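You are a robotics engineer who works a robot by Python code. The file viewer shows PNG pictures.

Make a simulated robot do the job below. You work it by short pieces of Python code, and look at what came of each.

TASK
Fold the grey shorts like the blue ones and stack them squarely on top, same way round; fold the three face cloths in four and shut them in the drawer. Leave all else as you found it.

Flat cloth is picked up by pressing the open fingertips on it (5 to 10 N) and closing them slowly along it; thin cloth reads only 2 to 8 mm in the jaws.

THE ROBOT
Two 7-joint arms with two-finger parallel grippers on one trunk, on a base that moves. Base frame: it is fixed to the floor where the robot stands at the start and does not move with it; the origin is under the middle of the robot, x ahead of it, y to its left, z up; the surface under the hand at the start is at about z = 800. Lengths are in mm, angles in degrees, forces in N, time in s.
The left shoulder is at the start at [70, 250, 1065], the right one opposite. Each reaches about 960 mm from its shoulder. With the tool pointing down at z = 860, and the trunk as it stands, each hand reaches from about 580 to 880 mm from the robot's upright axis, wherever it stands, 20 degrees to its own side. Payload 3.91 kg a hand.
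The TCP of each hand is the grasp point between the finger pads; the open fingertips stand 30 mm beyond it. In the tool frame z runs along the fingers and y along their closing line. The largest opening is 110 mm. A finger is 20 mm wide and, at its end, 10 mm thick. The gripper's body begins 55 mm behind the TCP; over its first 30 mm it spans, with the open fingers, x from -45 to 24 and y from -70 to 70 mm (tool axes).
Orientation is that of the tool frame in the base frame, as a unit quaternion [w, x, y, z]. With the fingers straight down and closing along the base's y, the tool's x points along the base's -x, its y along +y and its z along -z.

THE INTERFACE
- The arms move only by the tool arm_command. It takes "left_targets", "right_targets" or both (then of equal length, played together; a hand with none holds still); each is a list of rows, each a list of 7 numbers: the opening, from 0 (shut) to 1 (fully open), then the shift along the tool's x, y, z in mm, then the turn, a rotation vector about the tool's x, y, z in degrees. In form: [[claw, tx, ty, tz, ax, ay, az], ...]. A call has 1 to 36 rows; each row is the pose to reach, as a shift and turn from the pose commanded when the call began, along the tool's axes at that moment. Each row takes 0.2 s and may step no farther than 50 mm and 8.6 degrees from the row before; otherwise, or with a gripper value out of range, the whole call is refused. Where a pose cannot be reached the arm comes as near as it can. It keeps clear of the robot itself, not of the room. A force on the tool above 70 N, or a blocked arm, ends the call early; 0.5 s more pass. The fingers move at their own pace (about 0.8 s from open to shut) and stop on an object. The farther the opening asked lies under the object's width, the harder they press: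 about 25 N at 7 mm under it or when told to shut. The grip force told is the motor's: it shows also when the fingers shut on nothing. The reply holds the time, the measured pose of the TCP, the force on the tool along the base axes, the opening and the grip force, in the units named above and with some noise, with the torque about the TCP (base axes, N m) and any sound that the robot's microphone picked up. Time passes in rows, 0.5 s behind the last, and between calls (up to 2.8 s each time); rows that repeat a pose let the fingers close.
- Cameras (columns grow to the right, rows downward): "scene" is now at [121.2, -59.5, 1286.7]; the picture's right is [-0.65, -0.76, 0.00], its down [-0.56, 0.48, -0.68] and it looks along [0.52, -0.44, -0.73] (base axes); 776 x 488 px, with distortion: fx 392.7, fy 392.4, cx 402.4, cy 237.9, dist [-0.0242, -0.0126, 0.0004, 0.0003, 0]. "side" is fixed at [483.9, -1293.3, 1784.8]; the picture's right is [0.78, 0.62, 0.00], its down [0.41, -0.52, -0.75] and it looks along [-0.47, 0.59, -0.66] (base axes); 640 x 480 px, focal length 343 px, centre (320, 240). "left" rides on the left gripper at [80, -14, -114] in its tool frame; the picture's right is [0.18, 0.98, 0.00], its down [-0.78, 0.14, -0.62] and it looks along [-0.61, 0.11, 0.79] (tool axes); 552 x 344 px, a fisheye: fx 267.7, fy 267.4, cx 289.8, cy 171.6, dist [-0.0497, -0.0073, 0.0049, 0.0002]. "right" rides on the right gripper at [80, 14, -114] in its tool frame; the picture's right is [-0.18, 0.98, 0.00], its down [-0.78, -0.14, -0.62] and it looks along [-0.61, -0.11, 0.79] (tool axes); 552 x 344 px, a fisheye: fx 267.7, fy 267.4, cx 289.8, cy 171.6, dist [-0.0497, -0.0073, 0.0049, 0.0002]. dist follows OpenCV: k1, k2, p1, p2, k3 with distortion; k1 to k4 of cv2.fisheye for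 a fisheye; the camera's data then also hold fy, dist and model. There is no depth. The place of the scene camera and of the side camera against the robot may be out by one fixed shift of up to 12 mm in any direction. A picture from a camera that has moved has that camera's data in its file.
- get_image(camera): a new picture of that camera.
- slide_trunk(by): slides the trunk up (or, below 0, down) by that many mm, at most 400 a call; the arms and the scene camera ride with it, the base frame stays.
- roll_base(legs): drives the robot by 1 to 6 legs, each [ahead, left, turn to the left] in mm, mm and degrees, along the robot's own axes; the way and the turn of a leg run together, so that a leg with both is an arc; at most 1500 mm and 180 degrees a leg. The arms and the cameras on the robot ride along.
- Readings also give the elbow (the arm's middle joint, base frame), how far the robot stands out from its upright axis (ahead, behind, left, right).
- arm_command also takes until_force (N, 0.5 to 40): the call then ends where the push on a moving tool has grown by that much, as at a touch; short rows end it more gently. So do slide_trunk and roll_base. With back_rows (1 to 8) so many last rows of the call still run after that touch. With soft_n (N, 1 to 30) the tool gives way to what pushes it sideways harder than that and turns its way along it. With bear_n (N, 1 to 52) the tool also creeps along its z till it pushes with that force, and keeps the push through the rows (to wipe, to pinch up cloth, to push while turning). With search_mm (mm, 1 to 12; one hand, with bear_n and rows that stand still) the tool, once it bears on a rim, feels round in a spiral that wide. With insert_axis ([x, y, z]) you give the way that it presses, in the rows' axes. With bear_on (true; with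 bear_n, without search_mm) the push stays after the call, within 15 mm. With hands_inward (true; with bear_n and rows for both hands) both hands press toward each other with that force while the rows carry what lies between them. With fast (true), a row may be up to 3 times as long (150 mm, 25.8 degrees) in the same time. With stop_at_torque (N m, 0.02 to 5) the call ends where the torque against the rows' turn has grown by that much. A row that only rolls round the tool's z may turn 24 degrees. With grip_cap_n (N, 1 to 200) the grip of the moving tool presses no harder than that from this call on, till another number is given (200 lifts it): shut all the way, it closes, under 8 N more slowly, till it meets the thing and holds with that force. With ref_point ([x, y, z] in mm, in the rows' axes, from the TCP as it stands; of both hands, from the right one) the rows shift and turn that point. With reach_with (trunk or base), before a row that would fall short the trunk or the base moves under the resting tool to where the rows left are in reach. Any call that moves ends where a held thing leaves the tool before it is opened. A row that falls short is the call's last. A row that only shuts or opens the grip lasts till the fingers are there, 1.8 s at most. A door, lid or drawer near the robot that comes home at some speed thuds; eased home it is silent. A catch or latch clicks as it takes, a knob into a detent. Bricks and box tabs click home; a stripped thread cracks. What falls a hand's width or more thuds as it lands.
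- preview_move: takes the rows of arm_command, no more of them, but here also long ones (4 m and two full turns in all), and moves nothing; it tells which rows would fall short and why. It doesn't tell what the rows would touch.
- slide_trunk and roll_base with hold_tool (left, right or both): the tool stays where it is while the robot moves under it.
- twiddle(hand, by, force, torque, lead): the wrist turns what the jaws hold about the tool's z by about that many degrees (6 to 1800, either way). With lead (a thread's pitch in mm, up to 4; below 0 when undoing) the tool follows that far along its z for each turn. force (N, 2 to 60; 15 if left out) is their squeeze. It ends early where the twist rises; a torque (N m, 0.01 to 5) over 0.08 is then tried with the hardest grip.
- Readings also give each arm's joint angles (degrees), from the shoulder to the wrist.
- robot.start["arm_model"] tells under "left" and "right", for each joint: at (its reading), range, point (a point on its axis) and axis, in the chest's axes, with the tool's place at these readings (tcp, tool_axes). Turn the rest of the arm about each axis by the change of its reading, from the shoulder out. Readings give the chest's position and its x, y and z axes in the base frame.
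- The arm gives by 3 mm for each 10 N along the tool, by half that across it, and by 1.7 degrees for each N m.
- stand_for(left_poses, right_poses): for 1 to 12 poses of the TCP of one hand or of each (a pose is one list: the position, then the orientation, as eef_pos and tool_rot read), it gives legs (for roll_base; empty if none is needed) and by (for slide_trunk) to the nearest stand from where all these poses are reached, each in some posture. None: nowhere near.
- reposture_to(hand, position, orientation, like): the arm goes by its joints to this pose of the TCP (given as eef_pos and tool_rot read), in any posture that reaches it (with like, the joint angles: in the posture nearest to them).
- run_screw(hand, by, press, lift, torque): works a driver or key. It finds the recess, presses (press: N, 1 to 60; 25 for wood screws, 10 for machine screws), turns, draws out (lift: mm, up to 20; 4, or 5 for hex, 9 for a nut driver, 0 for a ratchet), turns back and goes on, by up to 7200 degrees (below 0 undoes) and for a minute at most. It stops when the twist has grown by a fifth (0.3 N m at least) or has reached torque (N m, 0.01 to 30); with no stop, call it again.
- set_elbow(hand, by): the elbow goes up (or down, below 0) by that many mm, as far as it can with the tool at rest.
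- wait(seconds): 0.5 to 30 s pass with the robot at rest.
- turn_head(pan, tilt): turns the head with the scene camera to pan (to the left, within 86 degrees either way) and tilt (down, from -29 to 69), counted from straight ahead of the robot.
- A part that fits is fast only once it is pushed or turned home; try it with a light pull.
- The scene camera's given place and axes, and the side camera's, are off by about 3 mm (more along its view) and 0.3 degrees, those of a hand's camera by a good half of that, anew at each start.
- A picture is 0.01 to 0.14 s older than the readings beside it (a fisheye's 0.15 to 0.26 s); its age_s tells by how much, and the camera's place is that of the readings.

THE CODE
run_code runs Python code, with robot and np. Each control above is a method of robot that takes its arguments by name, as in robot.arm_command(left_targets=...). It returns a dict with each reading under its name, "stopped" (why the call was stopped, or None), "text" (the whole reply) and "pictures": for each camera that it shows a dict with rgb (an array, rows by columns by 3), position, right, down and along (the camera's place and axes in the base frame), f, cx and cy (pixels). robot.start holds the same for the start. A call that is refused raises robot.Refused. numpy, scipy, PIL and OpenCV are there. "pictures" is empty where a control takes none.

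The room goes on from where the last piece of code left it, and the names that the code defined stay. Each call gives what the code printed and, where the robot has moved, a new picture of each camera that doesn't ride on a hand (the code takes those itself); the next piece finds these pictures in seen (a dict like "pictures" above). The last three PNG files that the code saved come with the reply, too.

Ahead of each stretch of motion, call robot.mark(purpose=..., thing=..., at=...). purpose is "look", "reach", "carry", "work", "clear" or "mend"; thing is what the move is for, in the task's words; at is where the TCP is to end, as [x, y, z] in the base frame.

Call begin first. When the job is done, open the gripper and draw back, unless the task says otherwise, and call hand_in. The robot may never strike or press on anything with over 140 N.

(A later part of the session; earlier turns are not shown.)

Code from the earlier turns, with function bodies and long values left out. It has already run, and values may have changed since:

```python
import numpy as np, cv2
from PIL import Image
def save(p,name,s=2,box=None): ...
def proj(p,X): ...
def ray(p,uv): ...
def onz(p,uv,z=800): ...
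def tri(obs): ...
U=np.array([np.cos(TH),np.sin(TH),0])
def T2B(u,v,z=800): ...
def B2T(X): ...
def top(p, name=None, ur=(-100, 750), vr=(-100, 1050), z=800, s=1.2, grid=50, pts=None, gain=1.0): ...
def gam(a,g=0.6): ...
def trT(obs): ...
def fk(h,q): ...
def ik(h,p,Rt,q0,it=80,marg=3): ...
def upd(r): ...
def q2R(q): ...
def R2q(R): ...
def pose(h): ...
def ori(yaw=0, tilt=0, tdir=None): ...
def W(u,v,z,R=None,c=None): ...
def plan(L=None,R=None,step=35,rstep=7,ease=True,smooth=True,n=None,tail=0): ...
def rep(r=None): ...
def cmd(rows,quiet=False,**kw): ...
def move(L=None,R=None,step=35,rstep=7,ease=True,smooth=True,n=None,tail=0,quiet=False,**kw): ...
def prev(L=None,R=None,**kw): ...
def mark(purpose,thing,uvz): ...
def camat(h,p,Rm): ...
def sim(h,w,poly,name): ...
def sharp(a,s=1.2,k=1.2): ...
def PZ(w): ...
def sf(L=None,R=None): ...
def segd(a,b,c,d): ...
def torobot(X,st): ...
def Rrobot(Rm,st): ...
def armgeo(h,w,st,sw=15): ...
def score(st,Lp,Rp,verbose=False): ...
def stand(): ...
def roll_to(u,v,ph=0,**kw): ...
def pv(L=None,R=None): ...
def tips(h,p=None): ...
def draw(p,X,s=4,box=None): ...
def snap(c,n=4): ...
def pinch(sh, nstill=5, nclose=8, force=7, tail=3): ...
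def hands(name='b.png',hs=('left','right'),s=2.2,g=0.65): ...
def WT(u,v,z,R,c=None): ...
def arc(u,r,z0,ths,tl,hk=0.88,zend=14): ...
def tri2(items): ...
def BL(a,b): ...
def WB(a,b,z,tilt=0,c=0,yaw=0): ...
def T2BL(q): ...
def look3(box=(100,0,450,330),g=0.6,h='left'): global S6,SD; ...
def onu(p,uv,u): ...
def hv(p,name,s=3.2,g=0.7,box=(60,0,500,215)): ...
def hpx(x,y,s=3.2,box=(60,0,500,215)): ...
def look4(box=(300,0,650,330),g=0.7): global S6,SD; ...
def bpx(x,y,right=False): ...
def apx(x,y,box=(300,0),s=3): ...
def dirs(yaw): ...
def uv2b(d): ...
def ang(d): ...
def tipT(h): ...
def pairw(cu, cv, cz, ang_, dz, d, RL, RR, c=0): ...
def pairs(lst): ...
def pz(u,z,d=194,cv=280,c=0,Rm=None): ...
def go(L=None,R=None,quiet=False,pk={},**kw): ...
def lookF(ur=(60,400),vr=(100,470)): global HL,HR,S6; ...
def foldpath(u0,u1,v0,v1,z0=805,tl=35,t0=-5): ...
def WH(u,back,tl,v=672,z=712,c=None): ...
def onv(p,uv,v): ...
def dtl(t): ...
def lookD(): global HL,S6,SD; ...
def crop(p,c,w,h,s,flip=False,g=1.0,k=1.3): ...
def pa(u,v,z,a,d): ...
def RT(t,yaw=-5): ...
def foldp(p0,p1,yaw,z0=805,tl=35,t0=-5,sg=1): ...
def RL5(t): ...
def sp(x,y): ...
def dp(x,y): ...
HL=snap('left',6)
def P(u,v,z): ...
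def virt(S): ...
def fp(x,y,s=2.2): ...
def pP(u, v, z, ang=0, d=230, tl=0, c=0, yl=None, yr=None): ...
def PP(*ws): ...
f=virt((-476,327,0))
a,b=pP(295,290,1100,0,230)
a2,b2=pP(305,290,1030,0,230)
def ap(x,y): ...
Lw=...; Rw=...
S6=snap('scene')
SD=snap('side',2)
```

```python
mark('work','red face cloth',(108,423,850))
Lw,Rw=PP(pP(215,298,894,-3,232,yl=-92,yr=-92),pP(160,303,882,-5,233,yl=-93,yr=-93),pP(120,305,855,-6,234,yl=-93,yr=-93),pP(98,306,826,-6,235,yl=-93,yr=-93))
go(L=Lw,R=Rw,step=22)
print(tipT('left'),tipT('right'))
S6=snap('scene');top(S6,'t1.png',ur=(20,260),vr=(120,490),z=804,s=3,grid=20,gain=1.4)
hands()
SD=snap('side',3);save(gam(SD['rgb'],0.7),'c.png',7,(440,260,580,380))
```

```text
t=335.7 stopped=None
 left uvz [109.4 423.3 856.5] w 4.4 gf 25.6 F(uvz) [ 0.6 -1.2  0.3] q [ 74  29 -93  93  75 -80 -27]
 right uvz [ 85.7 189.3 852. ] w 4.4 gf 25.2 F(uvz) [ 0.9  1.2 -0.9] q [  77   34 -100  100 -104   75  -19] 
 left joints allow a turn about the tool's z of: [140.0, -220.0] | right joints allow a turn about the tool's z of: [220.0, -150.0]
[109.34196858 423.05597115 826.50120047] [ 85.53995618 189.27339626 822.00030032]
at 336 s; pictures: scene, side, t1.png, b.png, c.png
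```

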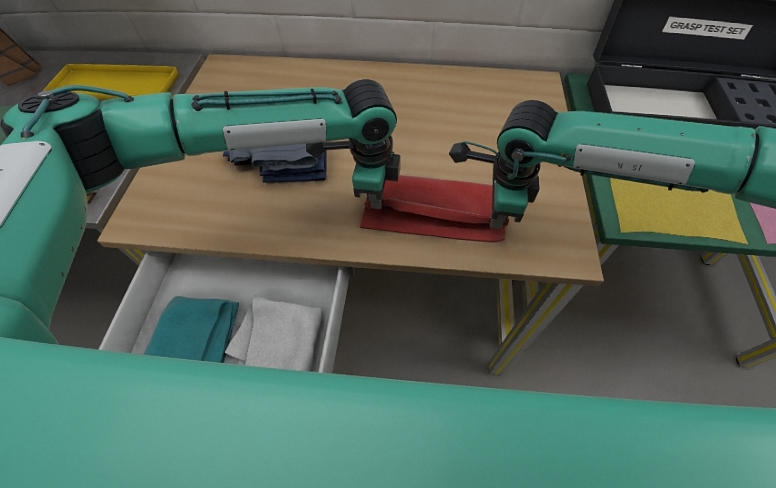

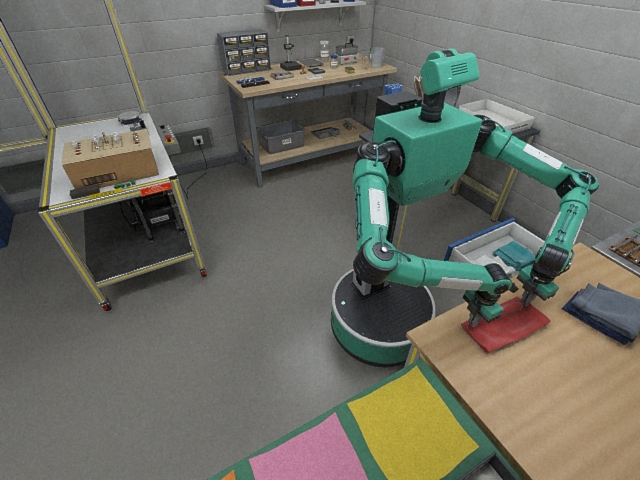

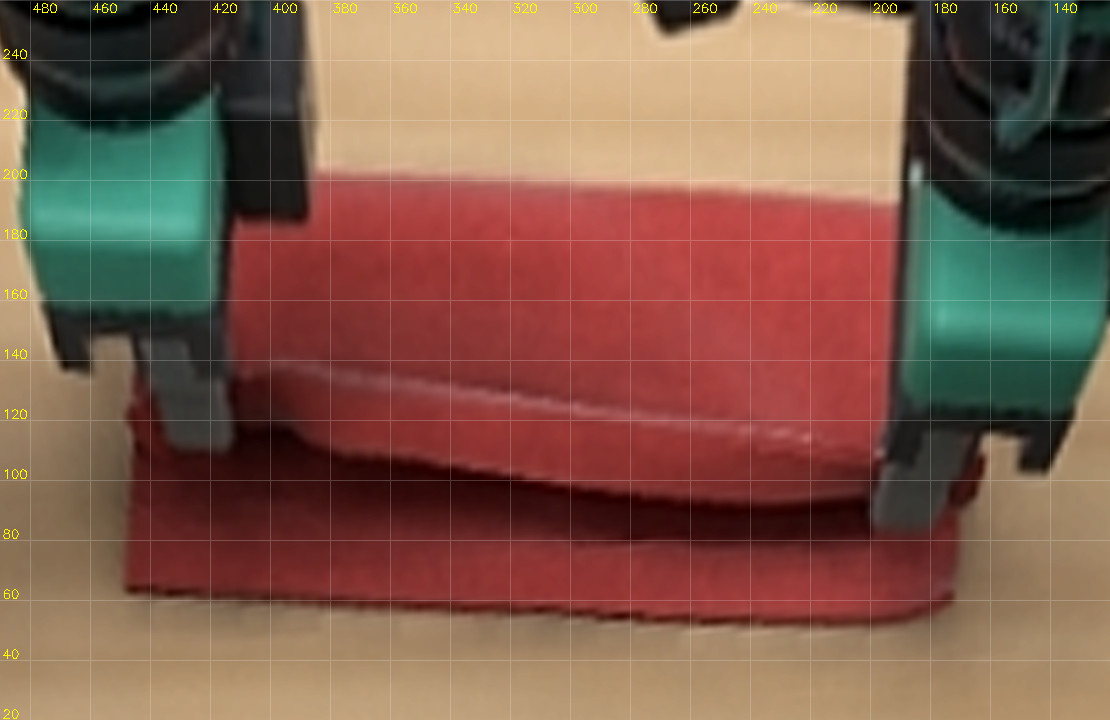

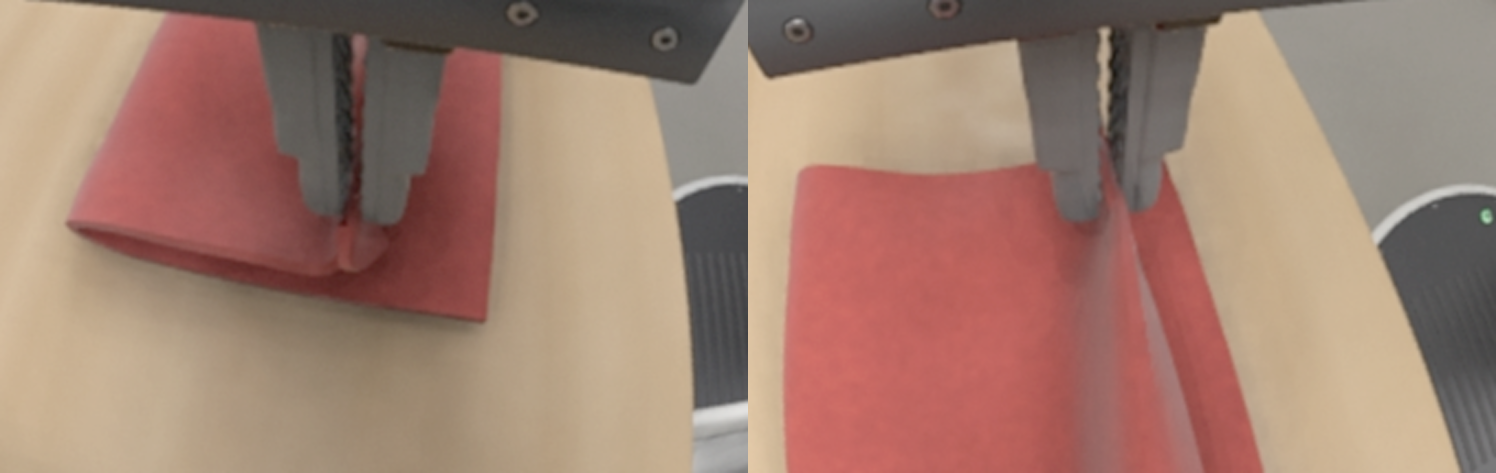

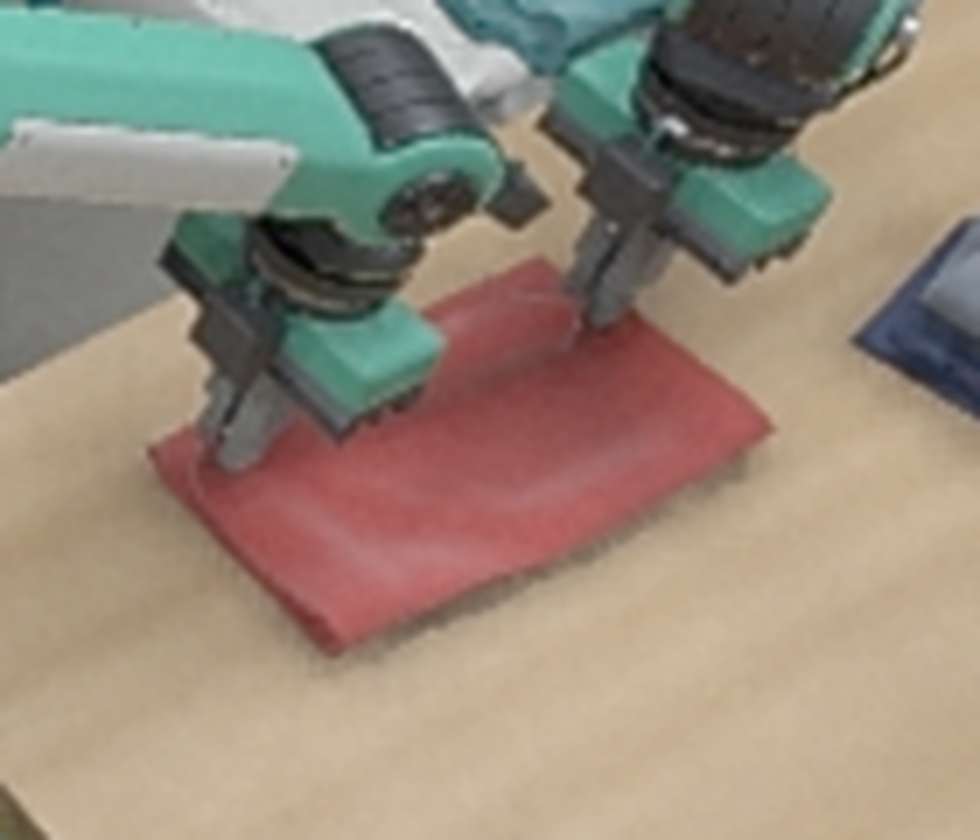

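```python
mark('clear','red face cloth',(85,425,890))
kw=dict(yl=-93,yr=-93)
Lw,Rw=PP(pP(96,306,816,-6,235,10,0,**kw),pP(73,307.5,820,-6,235,10,50/110,**kw))
go(L=Lw,R=Rw,step=12,smooth=False,tail=1)
Lw,Rw=PP(pP(68,308,835,-6,235,6,50/110,**kw),pP(80,307,875,-6,235,0,50/110,**kw))
go(L=Lw,R=Rw,step=20)
S6=snap('scene');top(S6,'t1.png',ur=(20,260),vr=(120,490),z=804,s=3,grid=20,gain=1.4)
hands()
SD=snap('side',3);save(gam(SD['rgb'],0.7),'c.png',7,(440,260,580,380))
```

```text
t=337.1 stopped=None
 left uvz [ 91.3 423.8 849.7] w 50.4 gf 0.1 F(uvz) [ 0.7 -0.7  0.4] q [ 73  27 -92  89  83 -85 -30]
 right uvz [ 65.7 189.6 845.3] w 49.8 gf 0.1 F(uvz) [ 0.6  0.1 -0.8] q [ 76  34 -98  97 -95  79 -24] 
 left joints allow a turn about the tool's z of: [140.0, -200.0] | right joints allow a turn about the tool's z of: [190.0, -140.0]
t=338.5 stopped=None
 left uvz [ 92.4 424.  905. ] w 50.4 gf 0.1 F(uvz) [ 0.3 -0.3  0.4] q [ 77  30 -92  99  77 -84 -23]
 right uvz [ 67.4 190.1 901.1] w 49.8 gf 0.0 F(uvz) [ 0.5  0.3 -0.8] q [  81   37  -98  106 -101   79  -16] 
 left joints allow a turn about the tool's z of: [150.0, -200.0] | right joints allow a turn about the tool's z of: [190.0, -150.0]
at 338 s; pictures: scene, side, t1.png, b.png, c.png
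```

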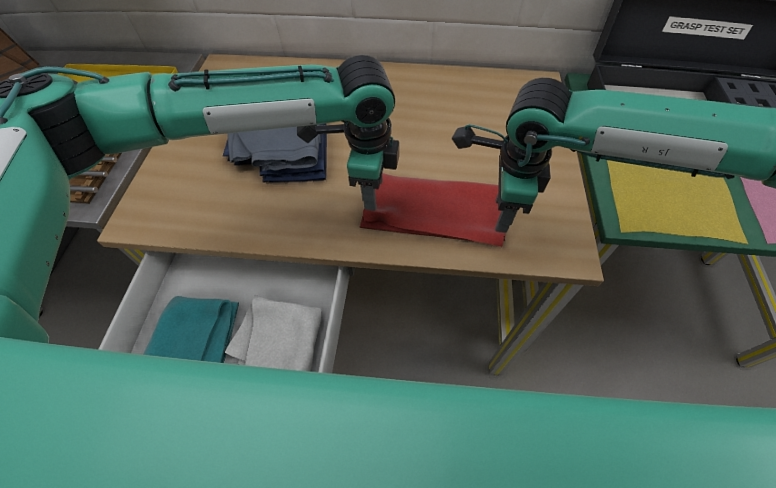

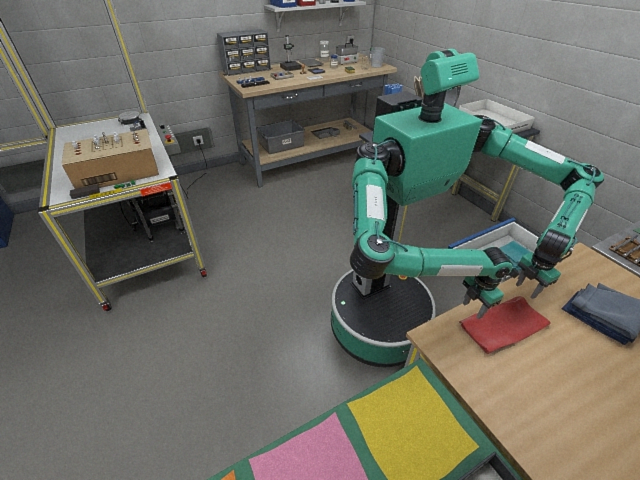

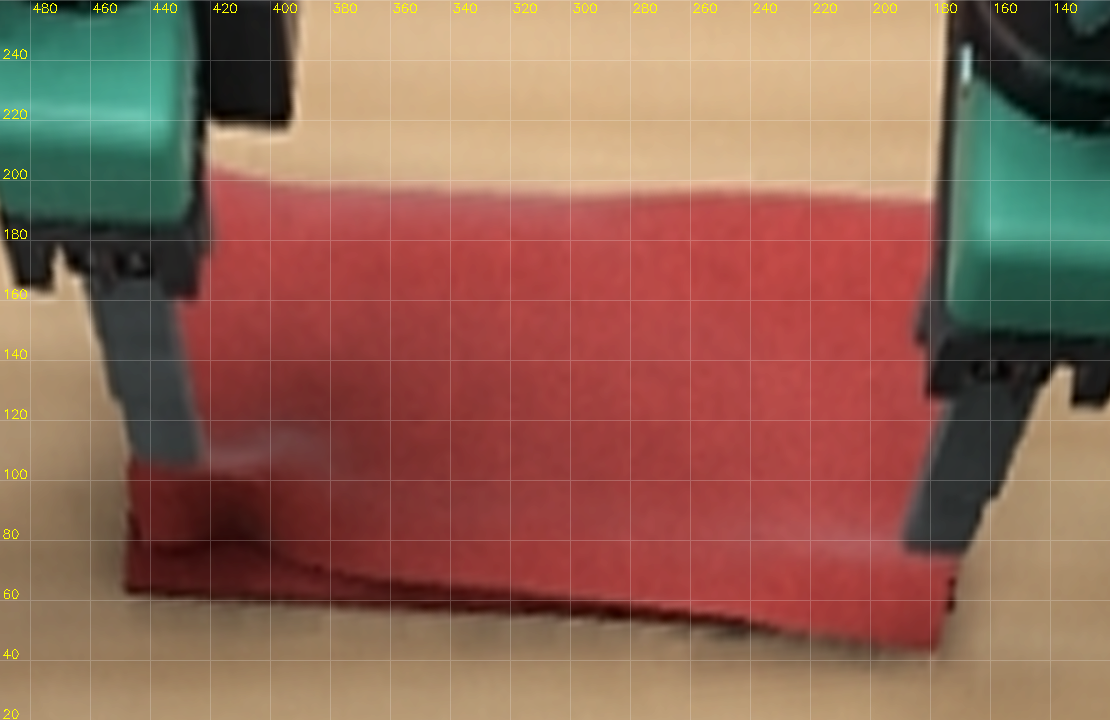

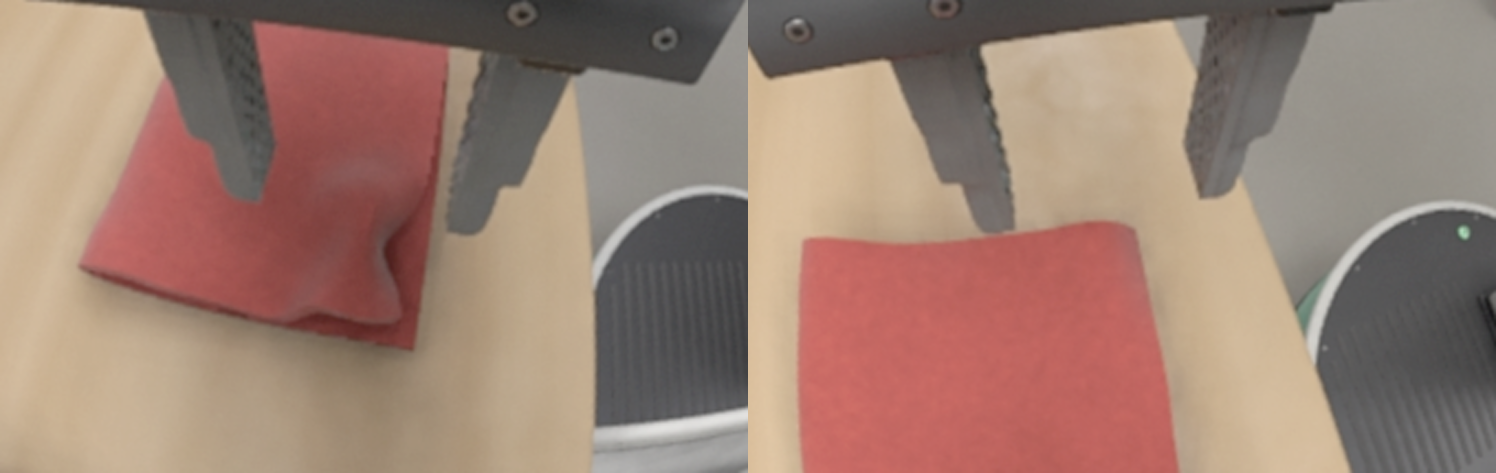

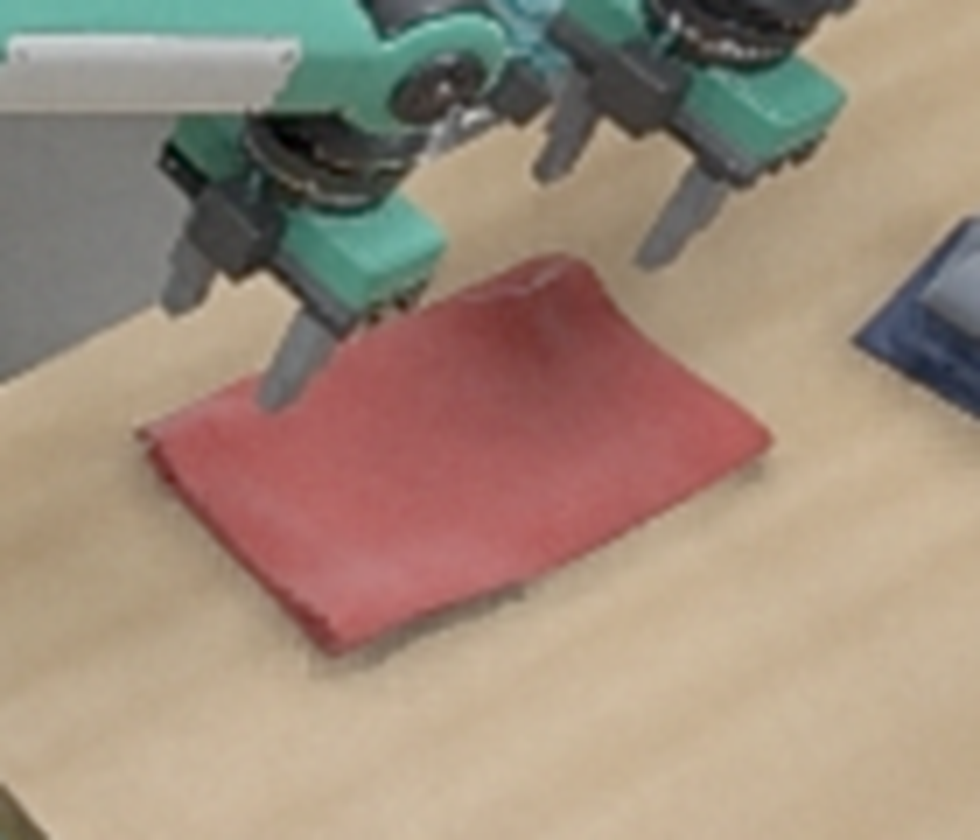

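```python
def LT(t,yaw=-3.5): return ori(yaw,t,yaw-90)   # t>0: fingers lean to the right
mark('reach','red face cloth',(132,425,850))
Rw=[W(65,120,935,ori(-85),50/110),W(55,-20,945,ori(-70),50/110),W(45,-110,945,ori(-60),50/110)]
Lw=[WT(105,424,876,LT(0,-65),52/110),WT(124,422,865,LT(3,-28),52/110),WT(132,420,832,LT(6),52/110)]
go(L=Lw,R=Rw,step=45,rstep=7.5)
S6=snap('scene');top(S6,'t1.png',ur=(20,260),vr=(120,490),z=804,s=3,grid=20,gain=1.4)
hands(hs=('left',))
im=top(HL,None,ur=(40,230),vr=(340,500),z=805,s=4,grid=10);Image.fromarray(gam(im,0.8)).save('a.png')
```

```text
t=342.4 stopped=None
 left uvz [131.6 422.8 861.3] w 51.2 gf 0.0 F(uvz) [-0.2 -0.6  1. ] q [ 69  29 -85  90  75 -80  56]
 right uvz [  45.6 -109.7  945.9] w 49.8 gf 0.1 F(uvz) [ 0.2  0.3 -0.5] q [ 85  73 -97 107 -95  79 -85] 
 left joints allow a turn about the tool's z of: [230.0, -120.0] | right joints allow a turn about the tool's z of: [250.0, -80.0]
at 342 s; pictures: scene, side, t1.png, b.png, a.png
```

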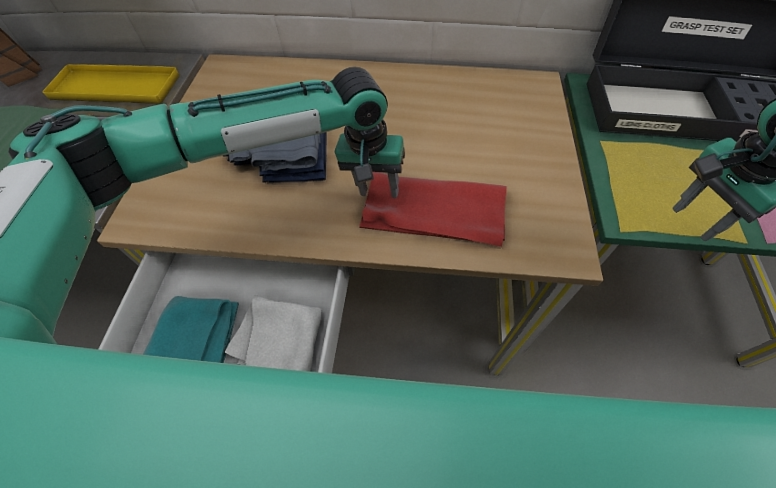

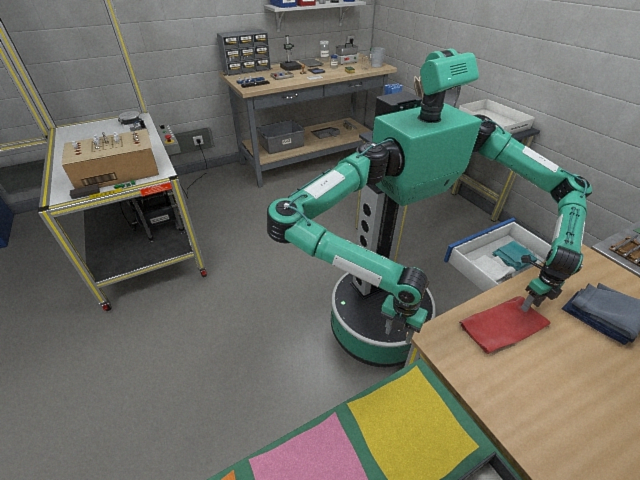

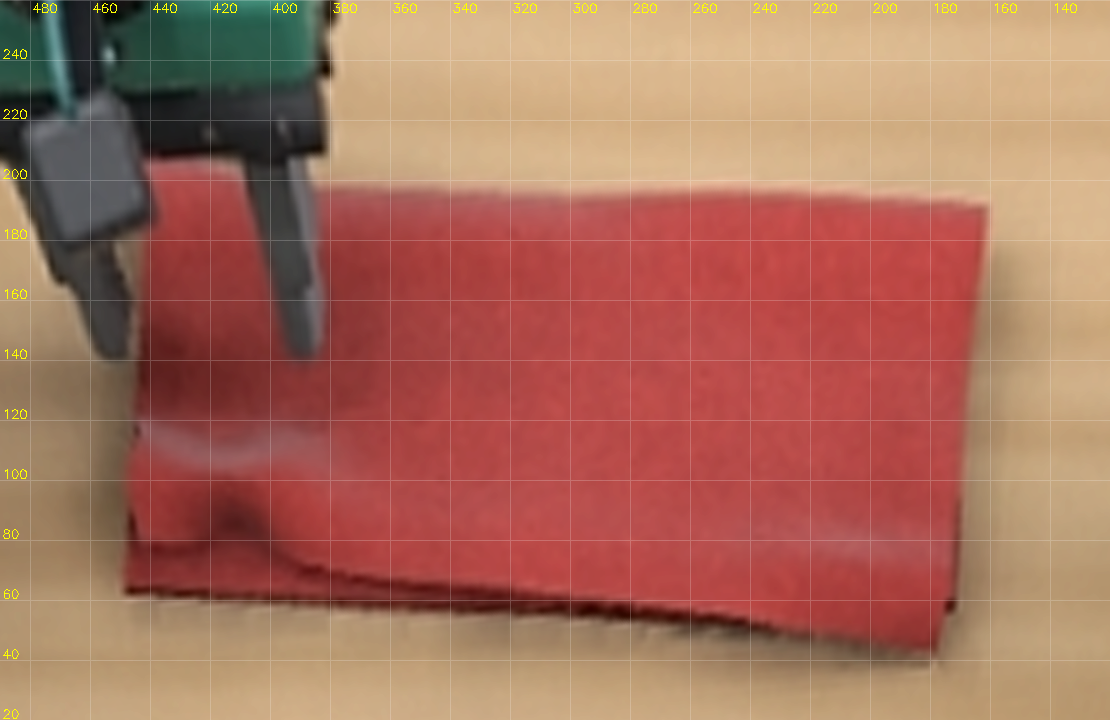

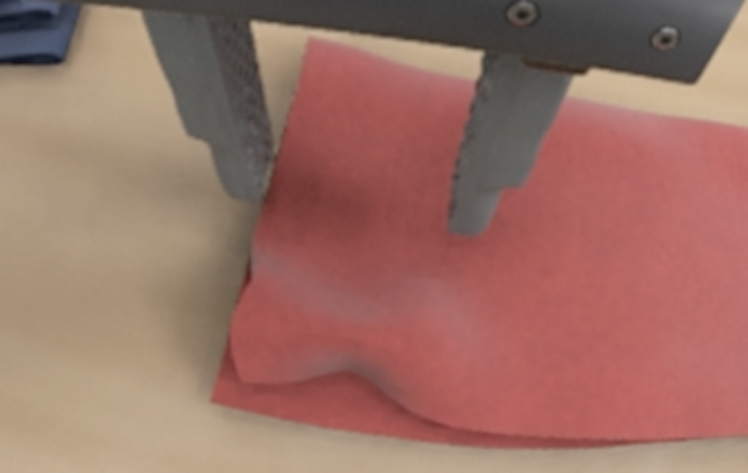

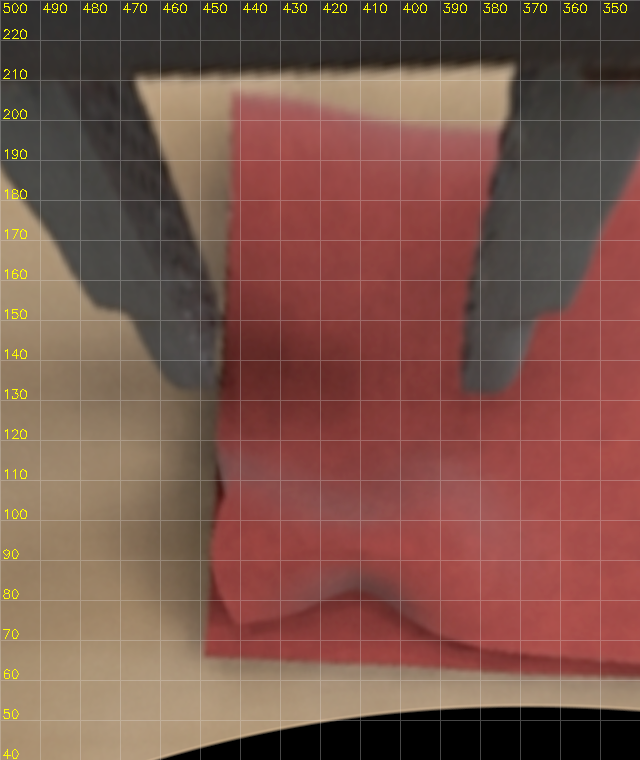

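```python
f3,l3=dirs(-3.5)
mark('reach','red face cloth',(134,408,835))
go(L=[WT(135,425.5,811,LT(6),52/110)],step=14)
r=pinch({'left':uv2b(-l3*21)},nstill=4,nclose=8,force=8,tail=4)
print(tipT('left'))
hands(hs=('left',))
```

```text
t=343.5 stopped=None
 left uvz [135.2 429.1 840.6] w 51.2 gf 0.2 F(uvz) [ 0.3 -0.6  1. ] q [ 67  29 -85  88  74 -78  55]
 right uvz [  45.6 -109.6  945.6] w 49.8 gf 0.0 F(uvz) [ 0.6  0.2 -0.3] q [ 85  73 -97 107 -95  79 -85] 
 left joints allow a turn about the tool's z of: [220.0, -120.0]
t=346.9 stopped=None
 left uvz [134.4 407.5 836.1] w 10.7 gf 25.0 F(uvz) [-0.3  1.8  8.2] q [ 67  27 -85  87  73 -78  56]
 right uvz [  45.3 -109.6  945.8] w 49.8 gf 0.0 F(uvz) [ 0.4  0.3 -0.6] q [ 85  73 -97 107 -95  79 -85] 
 left joints allow a turn about the tool's z of: [230.0, -120.0]
[134.42383265 404.10599729 806.29407053]
at 347 s; pictures: scene, side, b.png
```

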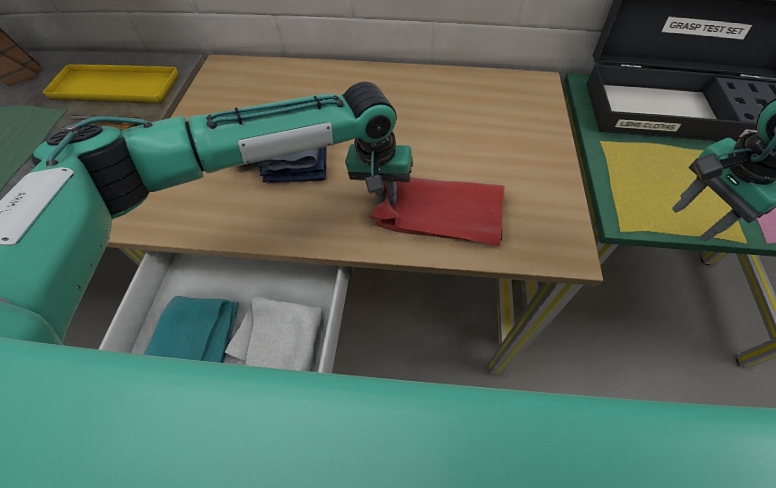

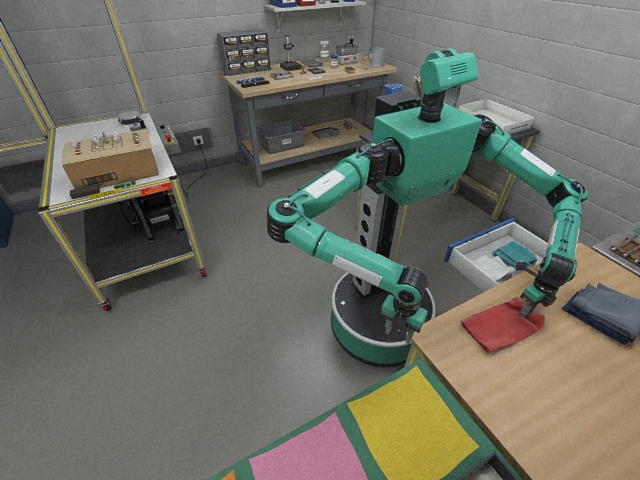

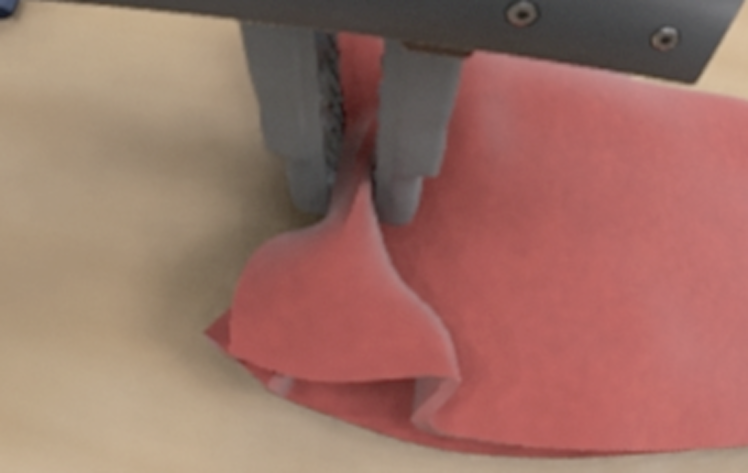

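```python
mark('work','red face cloth',(121,187,850))
go(L=foldp((134.4,404),(122,204),-3.5,z0=806,sg=-1),step=22)
print(tipT('left'))
S6=snap('scene');top(S6,'t1.png',ur=(20,260),vr=(100,400),z=806,s=3,grid=20,gain=1.4)
hands(hs=('left',))
SD=snap('side',3);save(gam(SD['rgb'],0.7),'c.png',7,(440,260,580,380))
```

```text
Traceback (most recent call last):
  File "code120", line 2, in <module>
    go(L=foldp((134.4,404),(122,204),-3.5,z0=806,sg=-1),step=22)
    ~~^^^^^^^^^^^^^^^^^^^^^^^^^^^^^^^^^^^^^^^^^^^^^^^^^^^^^^^^^^
  File "code53", line 4, in go
    if 'every row is in reach' not in t: raise RuntimeError(t)
                                         ^^^^^^^^^^^^^^^^^^^^^
RuntimeError: left hand would fall short: row 15 (row 15: joint 2 at its end (1 is at the shoulder); short by 11.0 mm and 1.0 degrees; the last pose is in reach with the trunk moved by -50.0 mm; with reach_with the robot looks for a place from which the rows are in reach)
at 347 s; pictures: scene, side
```

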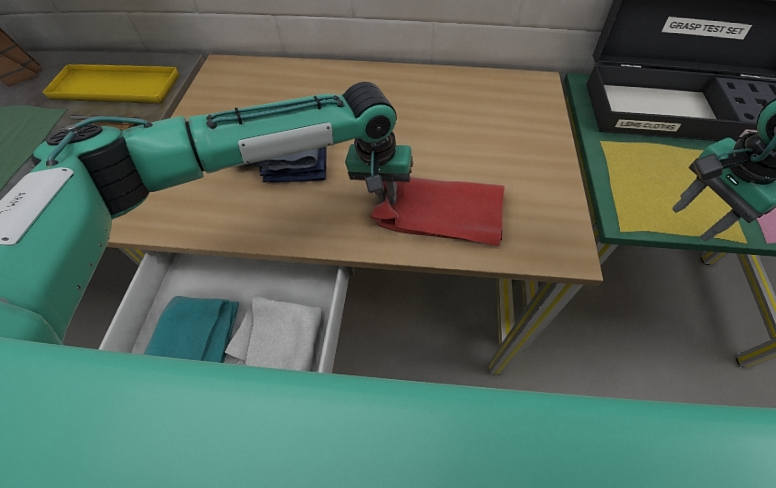

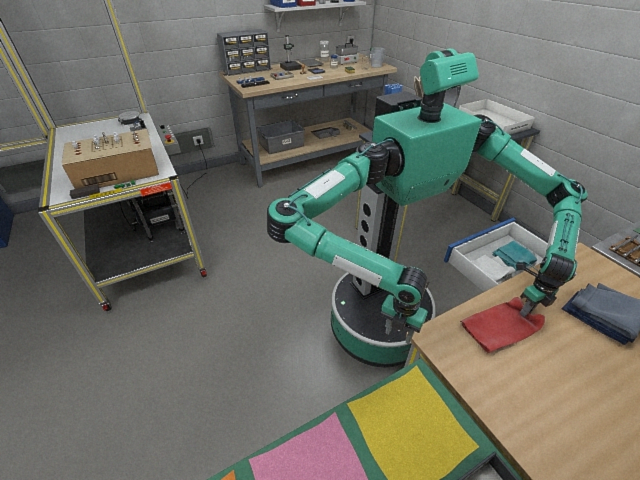

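```python
def LB(t): return ori(-3.5,t,86.5)
FP=foldp((134.4,404),(122,204),-3.5,z0=806,sg=-1,tl=27)
REL=[WT(121.5,199,831,LB(24),30/110),WT(120,176,830,LB(17),30/110),WT(118.5,149,830,LB(10),30/110),WT(118,137,843,LB(5),36/110),WT(120,165,880,LB(0),50/110)]
pv(L=FP+REL)
mark('work','red face cloth',(121,190,850))
go(L=FP,step=22)
print(tipT('left'))
S6=snap('scene');top(S6,'t1.png',ur=(20,260),vr=(100,400),z=806,s=3,grid=20,gain=1.4)
hands(hs=('left',))
SD=snap('side',3);save(gam(SD['rgb'],0.7),'c.png',7,(440,260,580,380))
```

```text
every row is in reach
t=350.4 stopped=None
 left uvz [120.2 190.1 849.3] w 8.4 gf 20.5 F(uvz) [-0.2  0.7  1.4] q [  73  -19  -99   45   68 -101   63]
 right uvz [  45.6 -109.6  945.7] w 49.8 gf 0.1 F(uvz) [ 0.5  0.2 -0.2] q [ 85  73 -97 108 -95  79 -85] 
 left joints allow a turn about the tool's z of: [230.0, -110.0]
[121.07122119 203.95106818 822.68455782]
at 350 s; pictures: scene, side, t1.png, b.png, c.png
```

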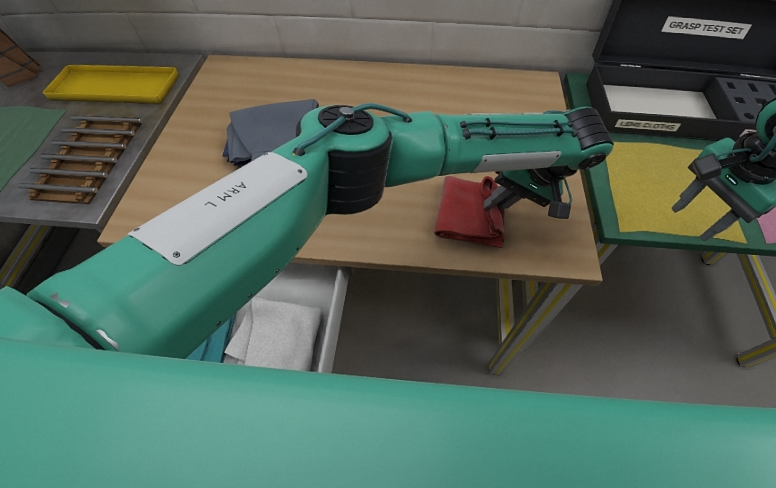

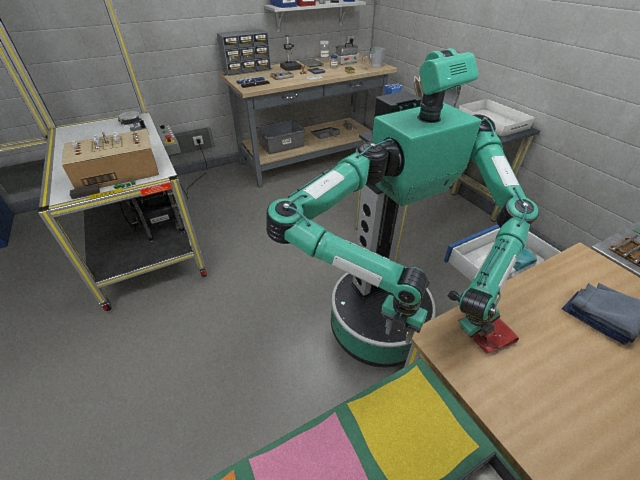

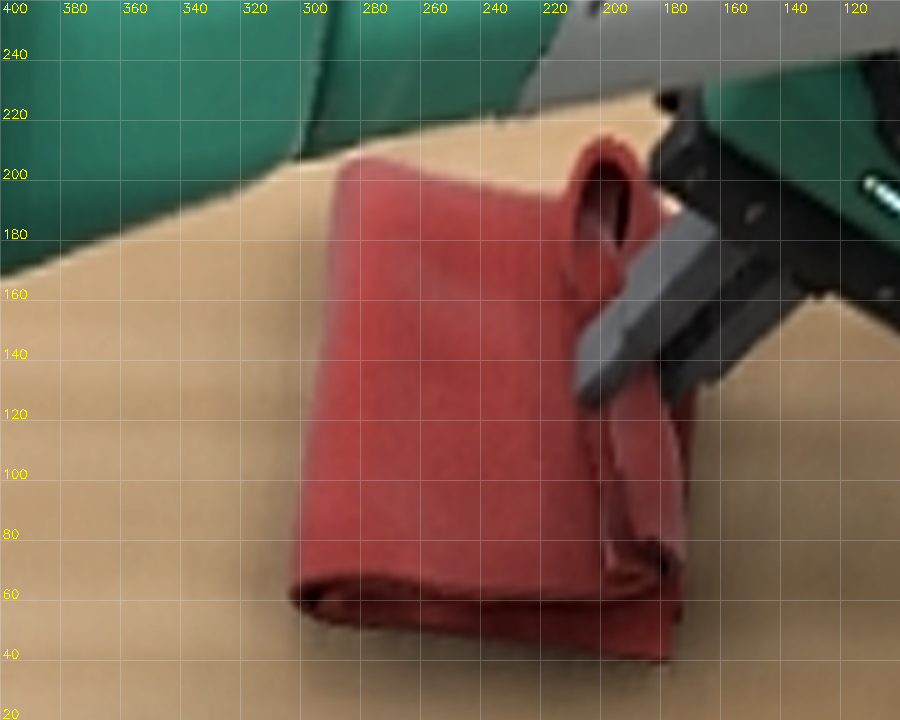

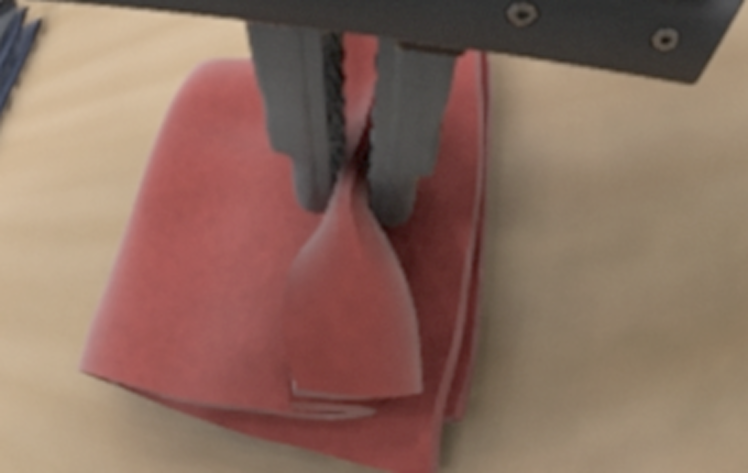

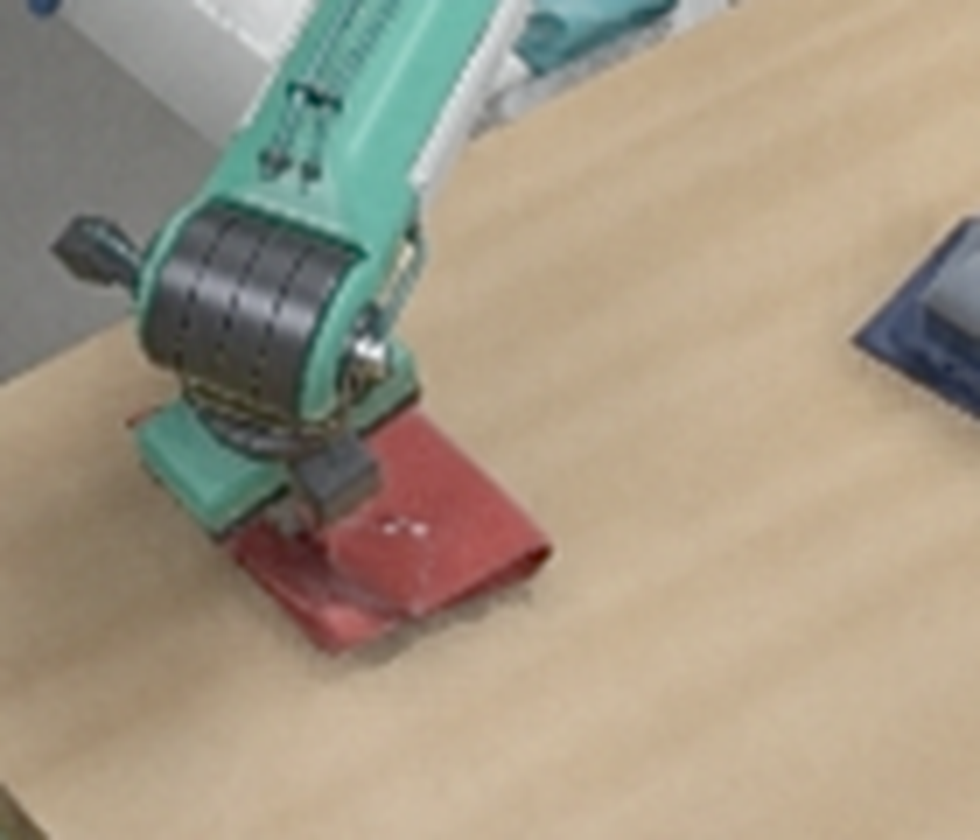

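```python
mark('clear','red face cloth',(120,165,910))
go(L=REL,step=18)
S6=snap('scene');top(S6,'t1.png',ur=(20,260),vr=(100,400),z=808,s=3,grid=20,gain=1.4)
hands(hs=('left',))
im=top(HL,None,ur=(20,230),vr=(120,330),z=812,s=4,grid=10);Image.fromarray(gam(im,0.8)).save('a.png')
```

```text
t=352.8 stopped=None
 left uvz [120.  164.6 910.4] w 52.5 gf 0.0 F(uvz) [-0.1 -0.5  1. ] q [ 74  -7 -85  65  73 -89  67]
 right uvz [  45.5 -110.   945.5] w 49.8 gf 0.0 F(uvz) [ 0.6  0.2 -0.4] q [ 85  73 -97 108 -95  79 -85] 
 left joints allow a turn about the tool's z of: [240.0, -110.0]
at 353 s; pictures: scene, side, t1.png, b.png, a.png
```

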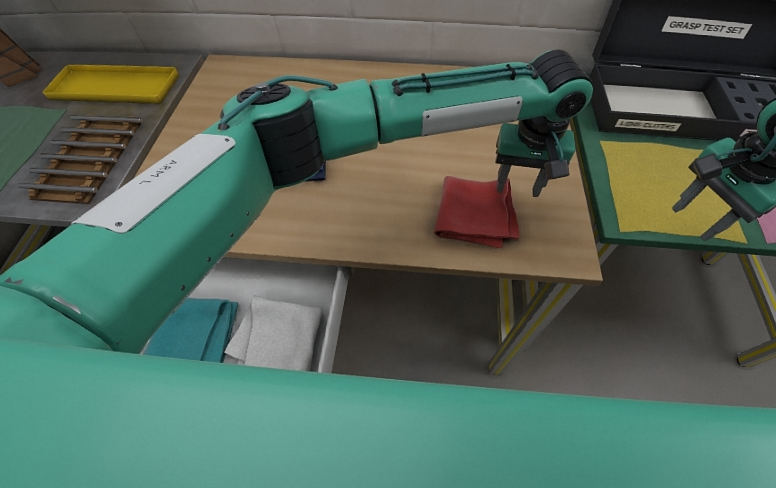

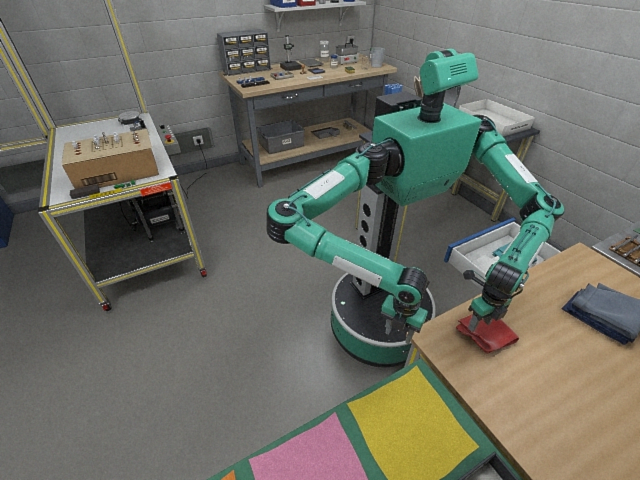

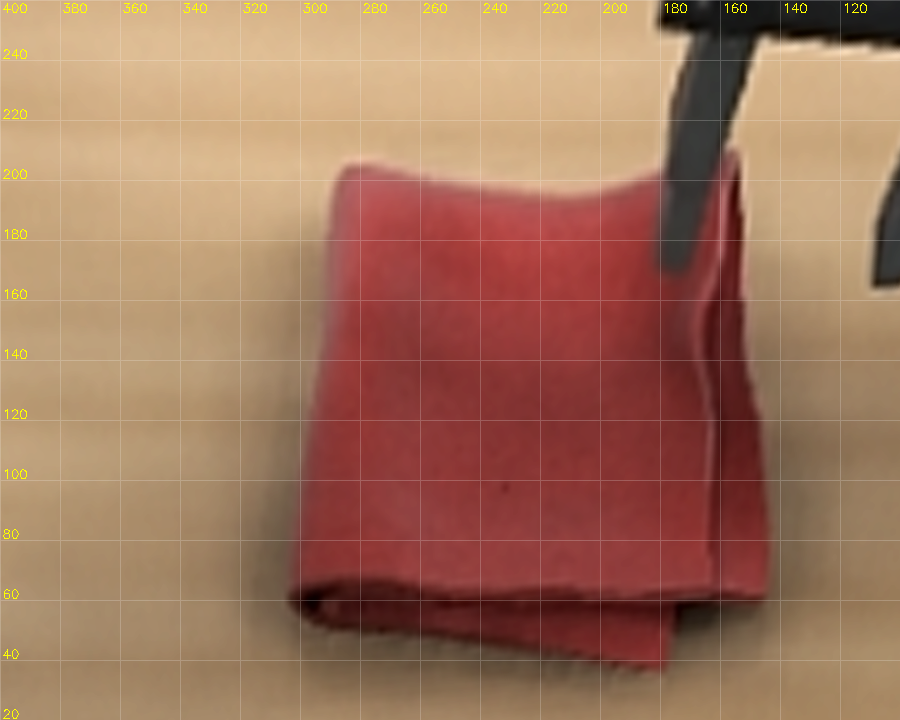

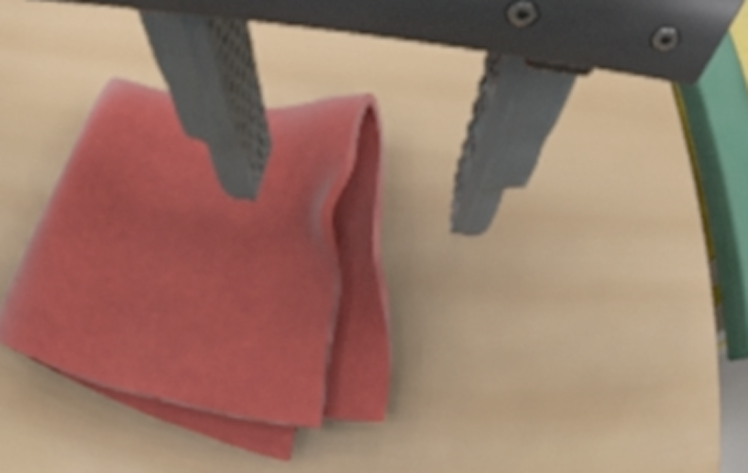

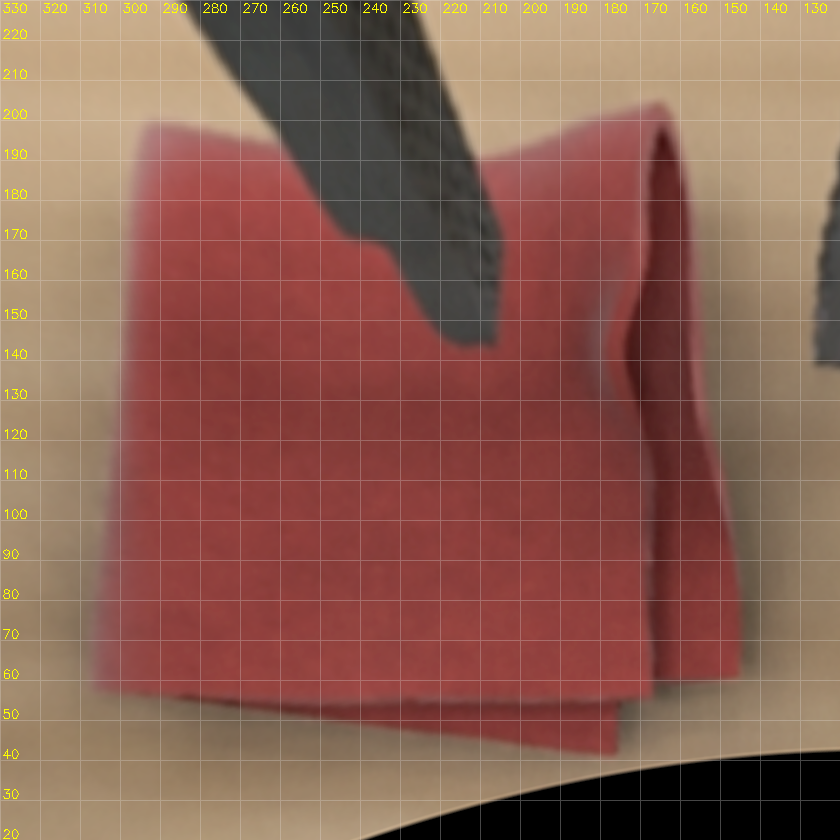

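```python
mark('reach','red face cloth',(125,269,840))
go(L=[WT(123,235,872,LT(4),56/110),WT(125,278,848,LT(8),56/110),WT(125.5,281,814,LT(9),56/110)],step=28)
hands(hs=('left',));im0=np.array(Image.open('b.png'))
r=pinch({'left':uv2b(-l3*17)},nstill=4,nclose=8,force=8,tail=4)
print(tipT('left'))
hands(hs=('left',));Image.fromarray(np.hstack([im0,np.array(Image.open('b.png'))])).save('b.png')
```

```text
t=354.8 stopped=None
 left uvz [125.7 286.  843. ] w 55.6 gf 0.0 F(uvz) [ 0.1 -0.3  1.6] q [ 67  13 -84  80  72 -78  62]
 right uvz [  45.6 -109.7  945.6] w 49.8 gf 0.0 F(uvz) [ 0.5  0.2 -0.4] q [ 85  73 -97 108 -95  79 -85] 
 left joints allow a turn about the tool's z of: [230.0, -140.0]
t=358.2 stopped=None
 left uvz [125.1 268.5 839.8] w 16.6 gf 23.3 F(uvz) [0.  1.4 7.7] q [ 66  11 -84  78  71 -78  62]
 right uvz [  45.3 -109.6  945.9] w 49.8 gf 0.1 F(uvz) [ 0.6  0.2 -0.5] q [ 85  73 -97 107 -95  79 -85] 
 left joints allow a turn about the tool's z of: [230.0, -140.0]
[124.90452357 263.55392586 810.21342785]
at 358 s; pictures: scene, side, b.png
```

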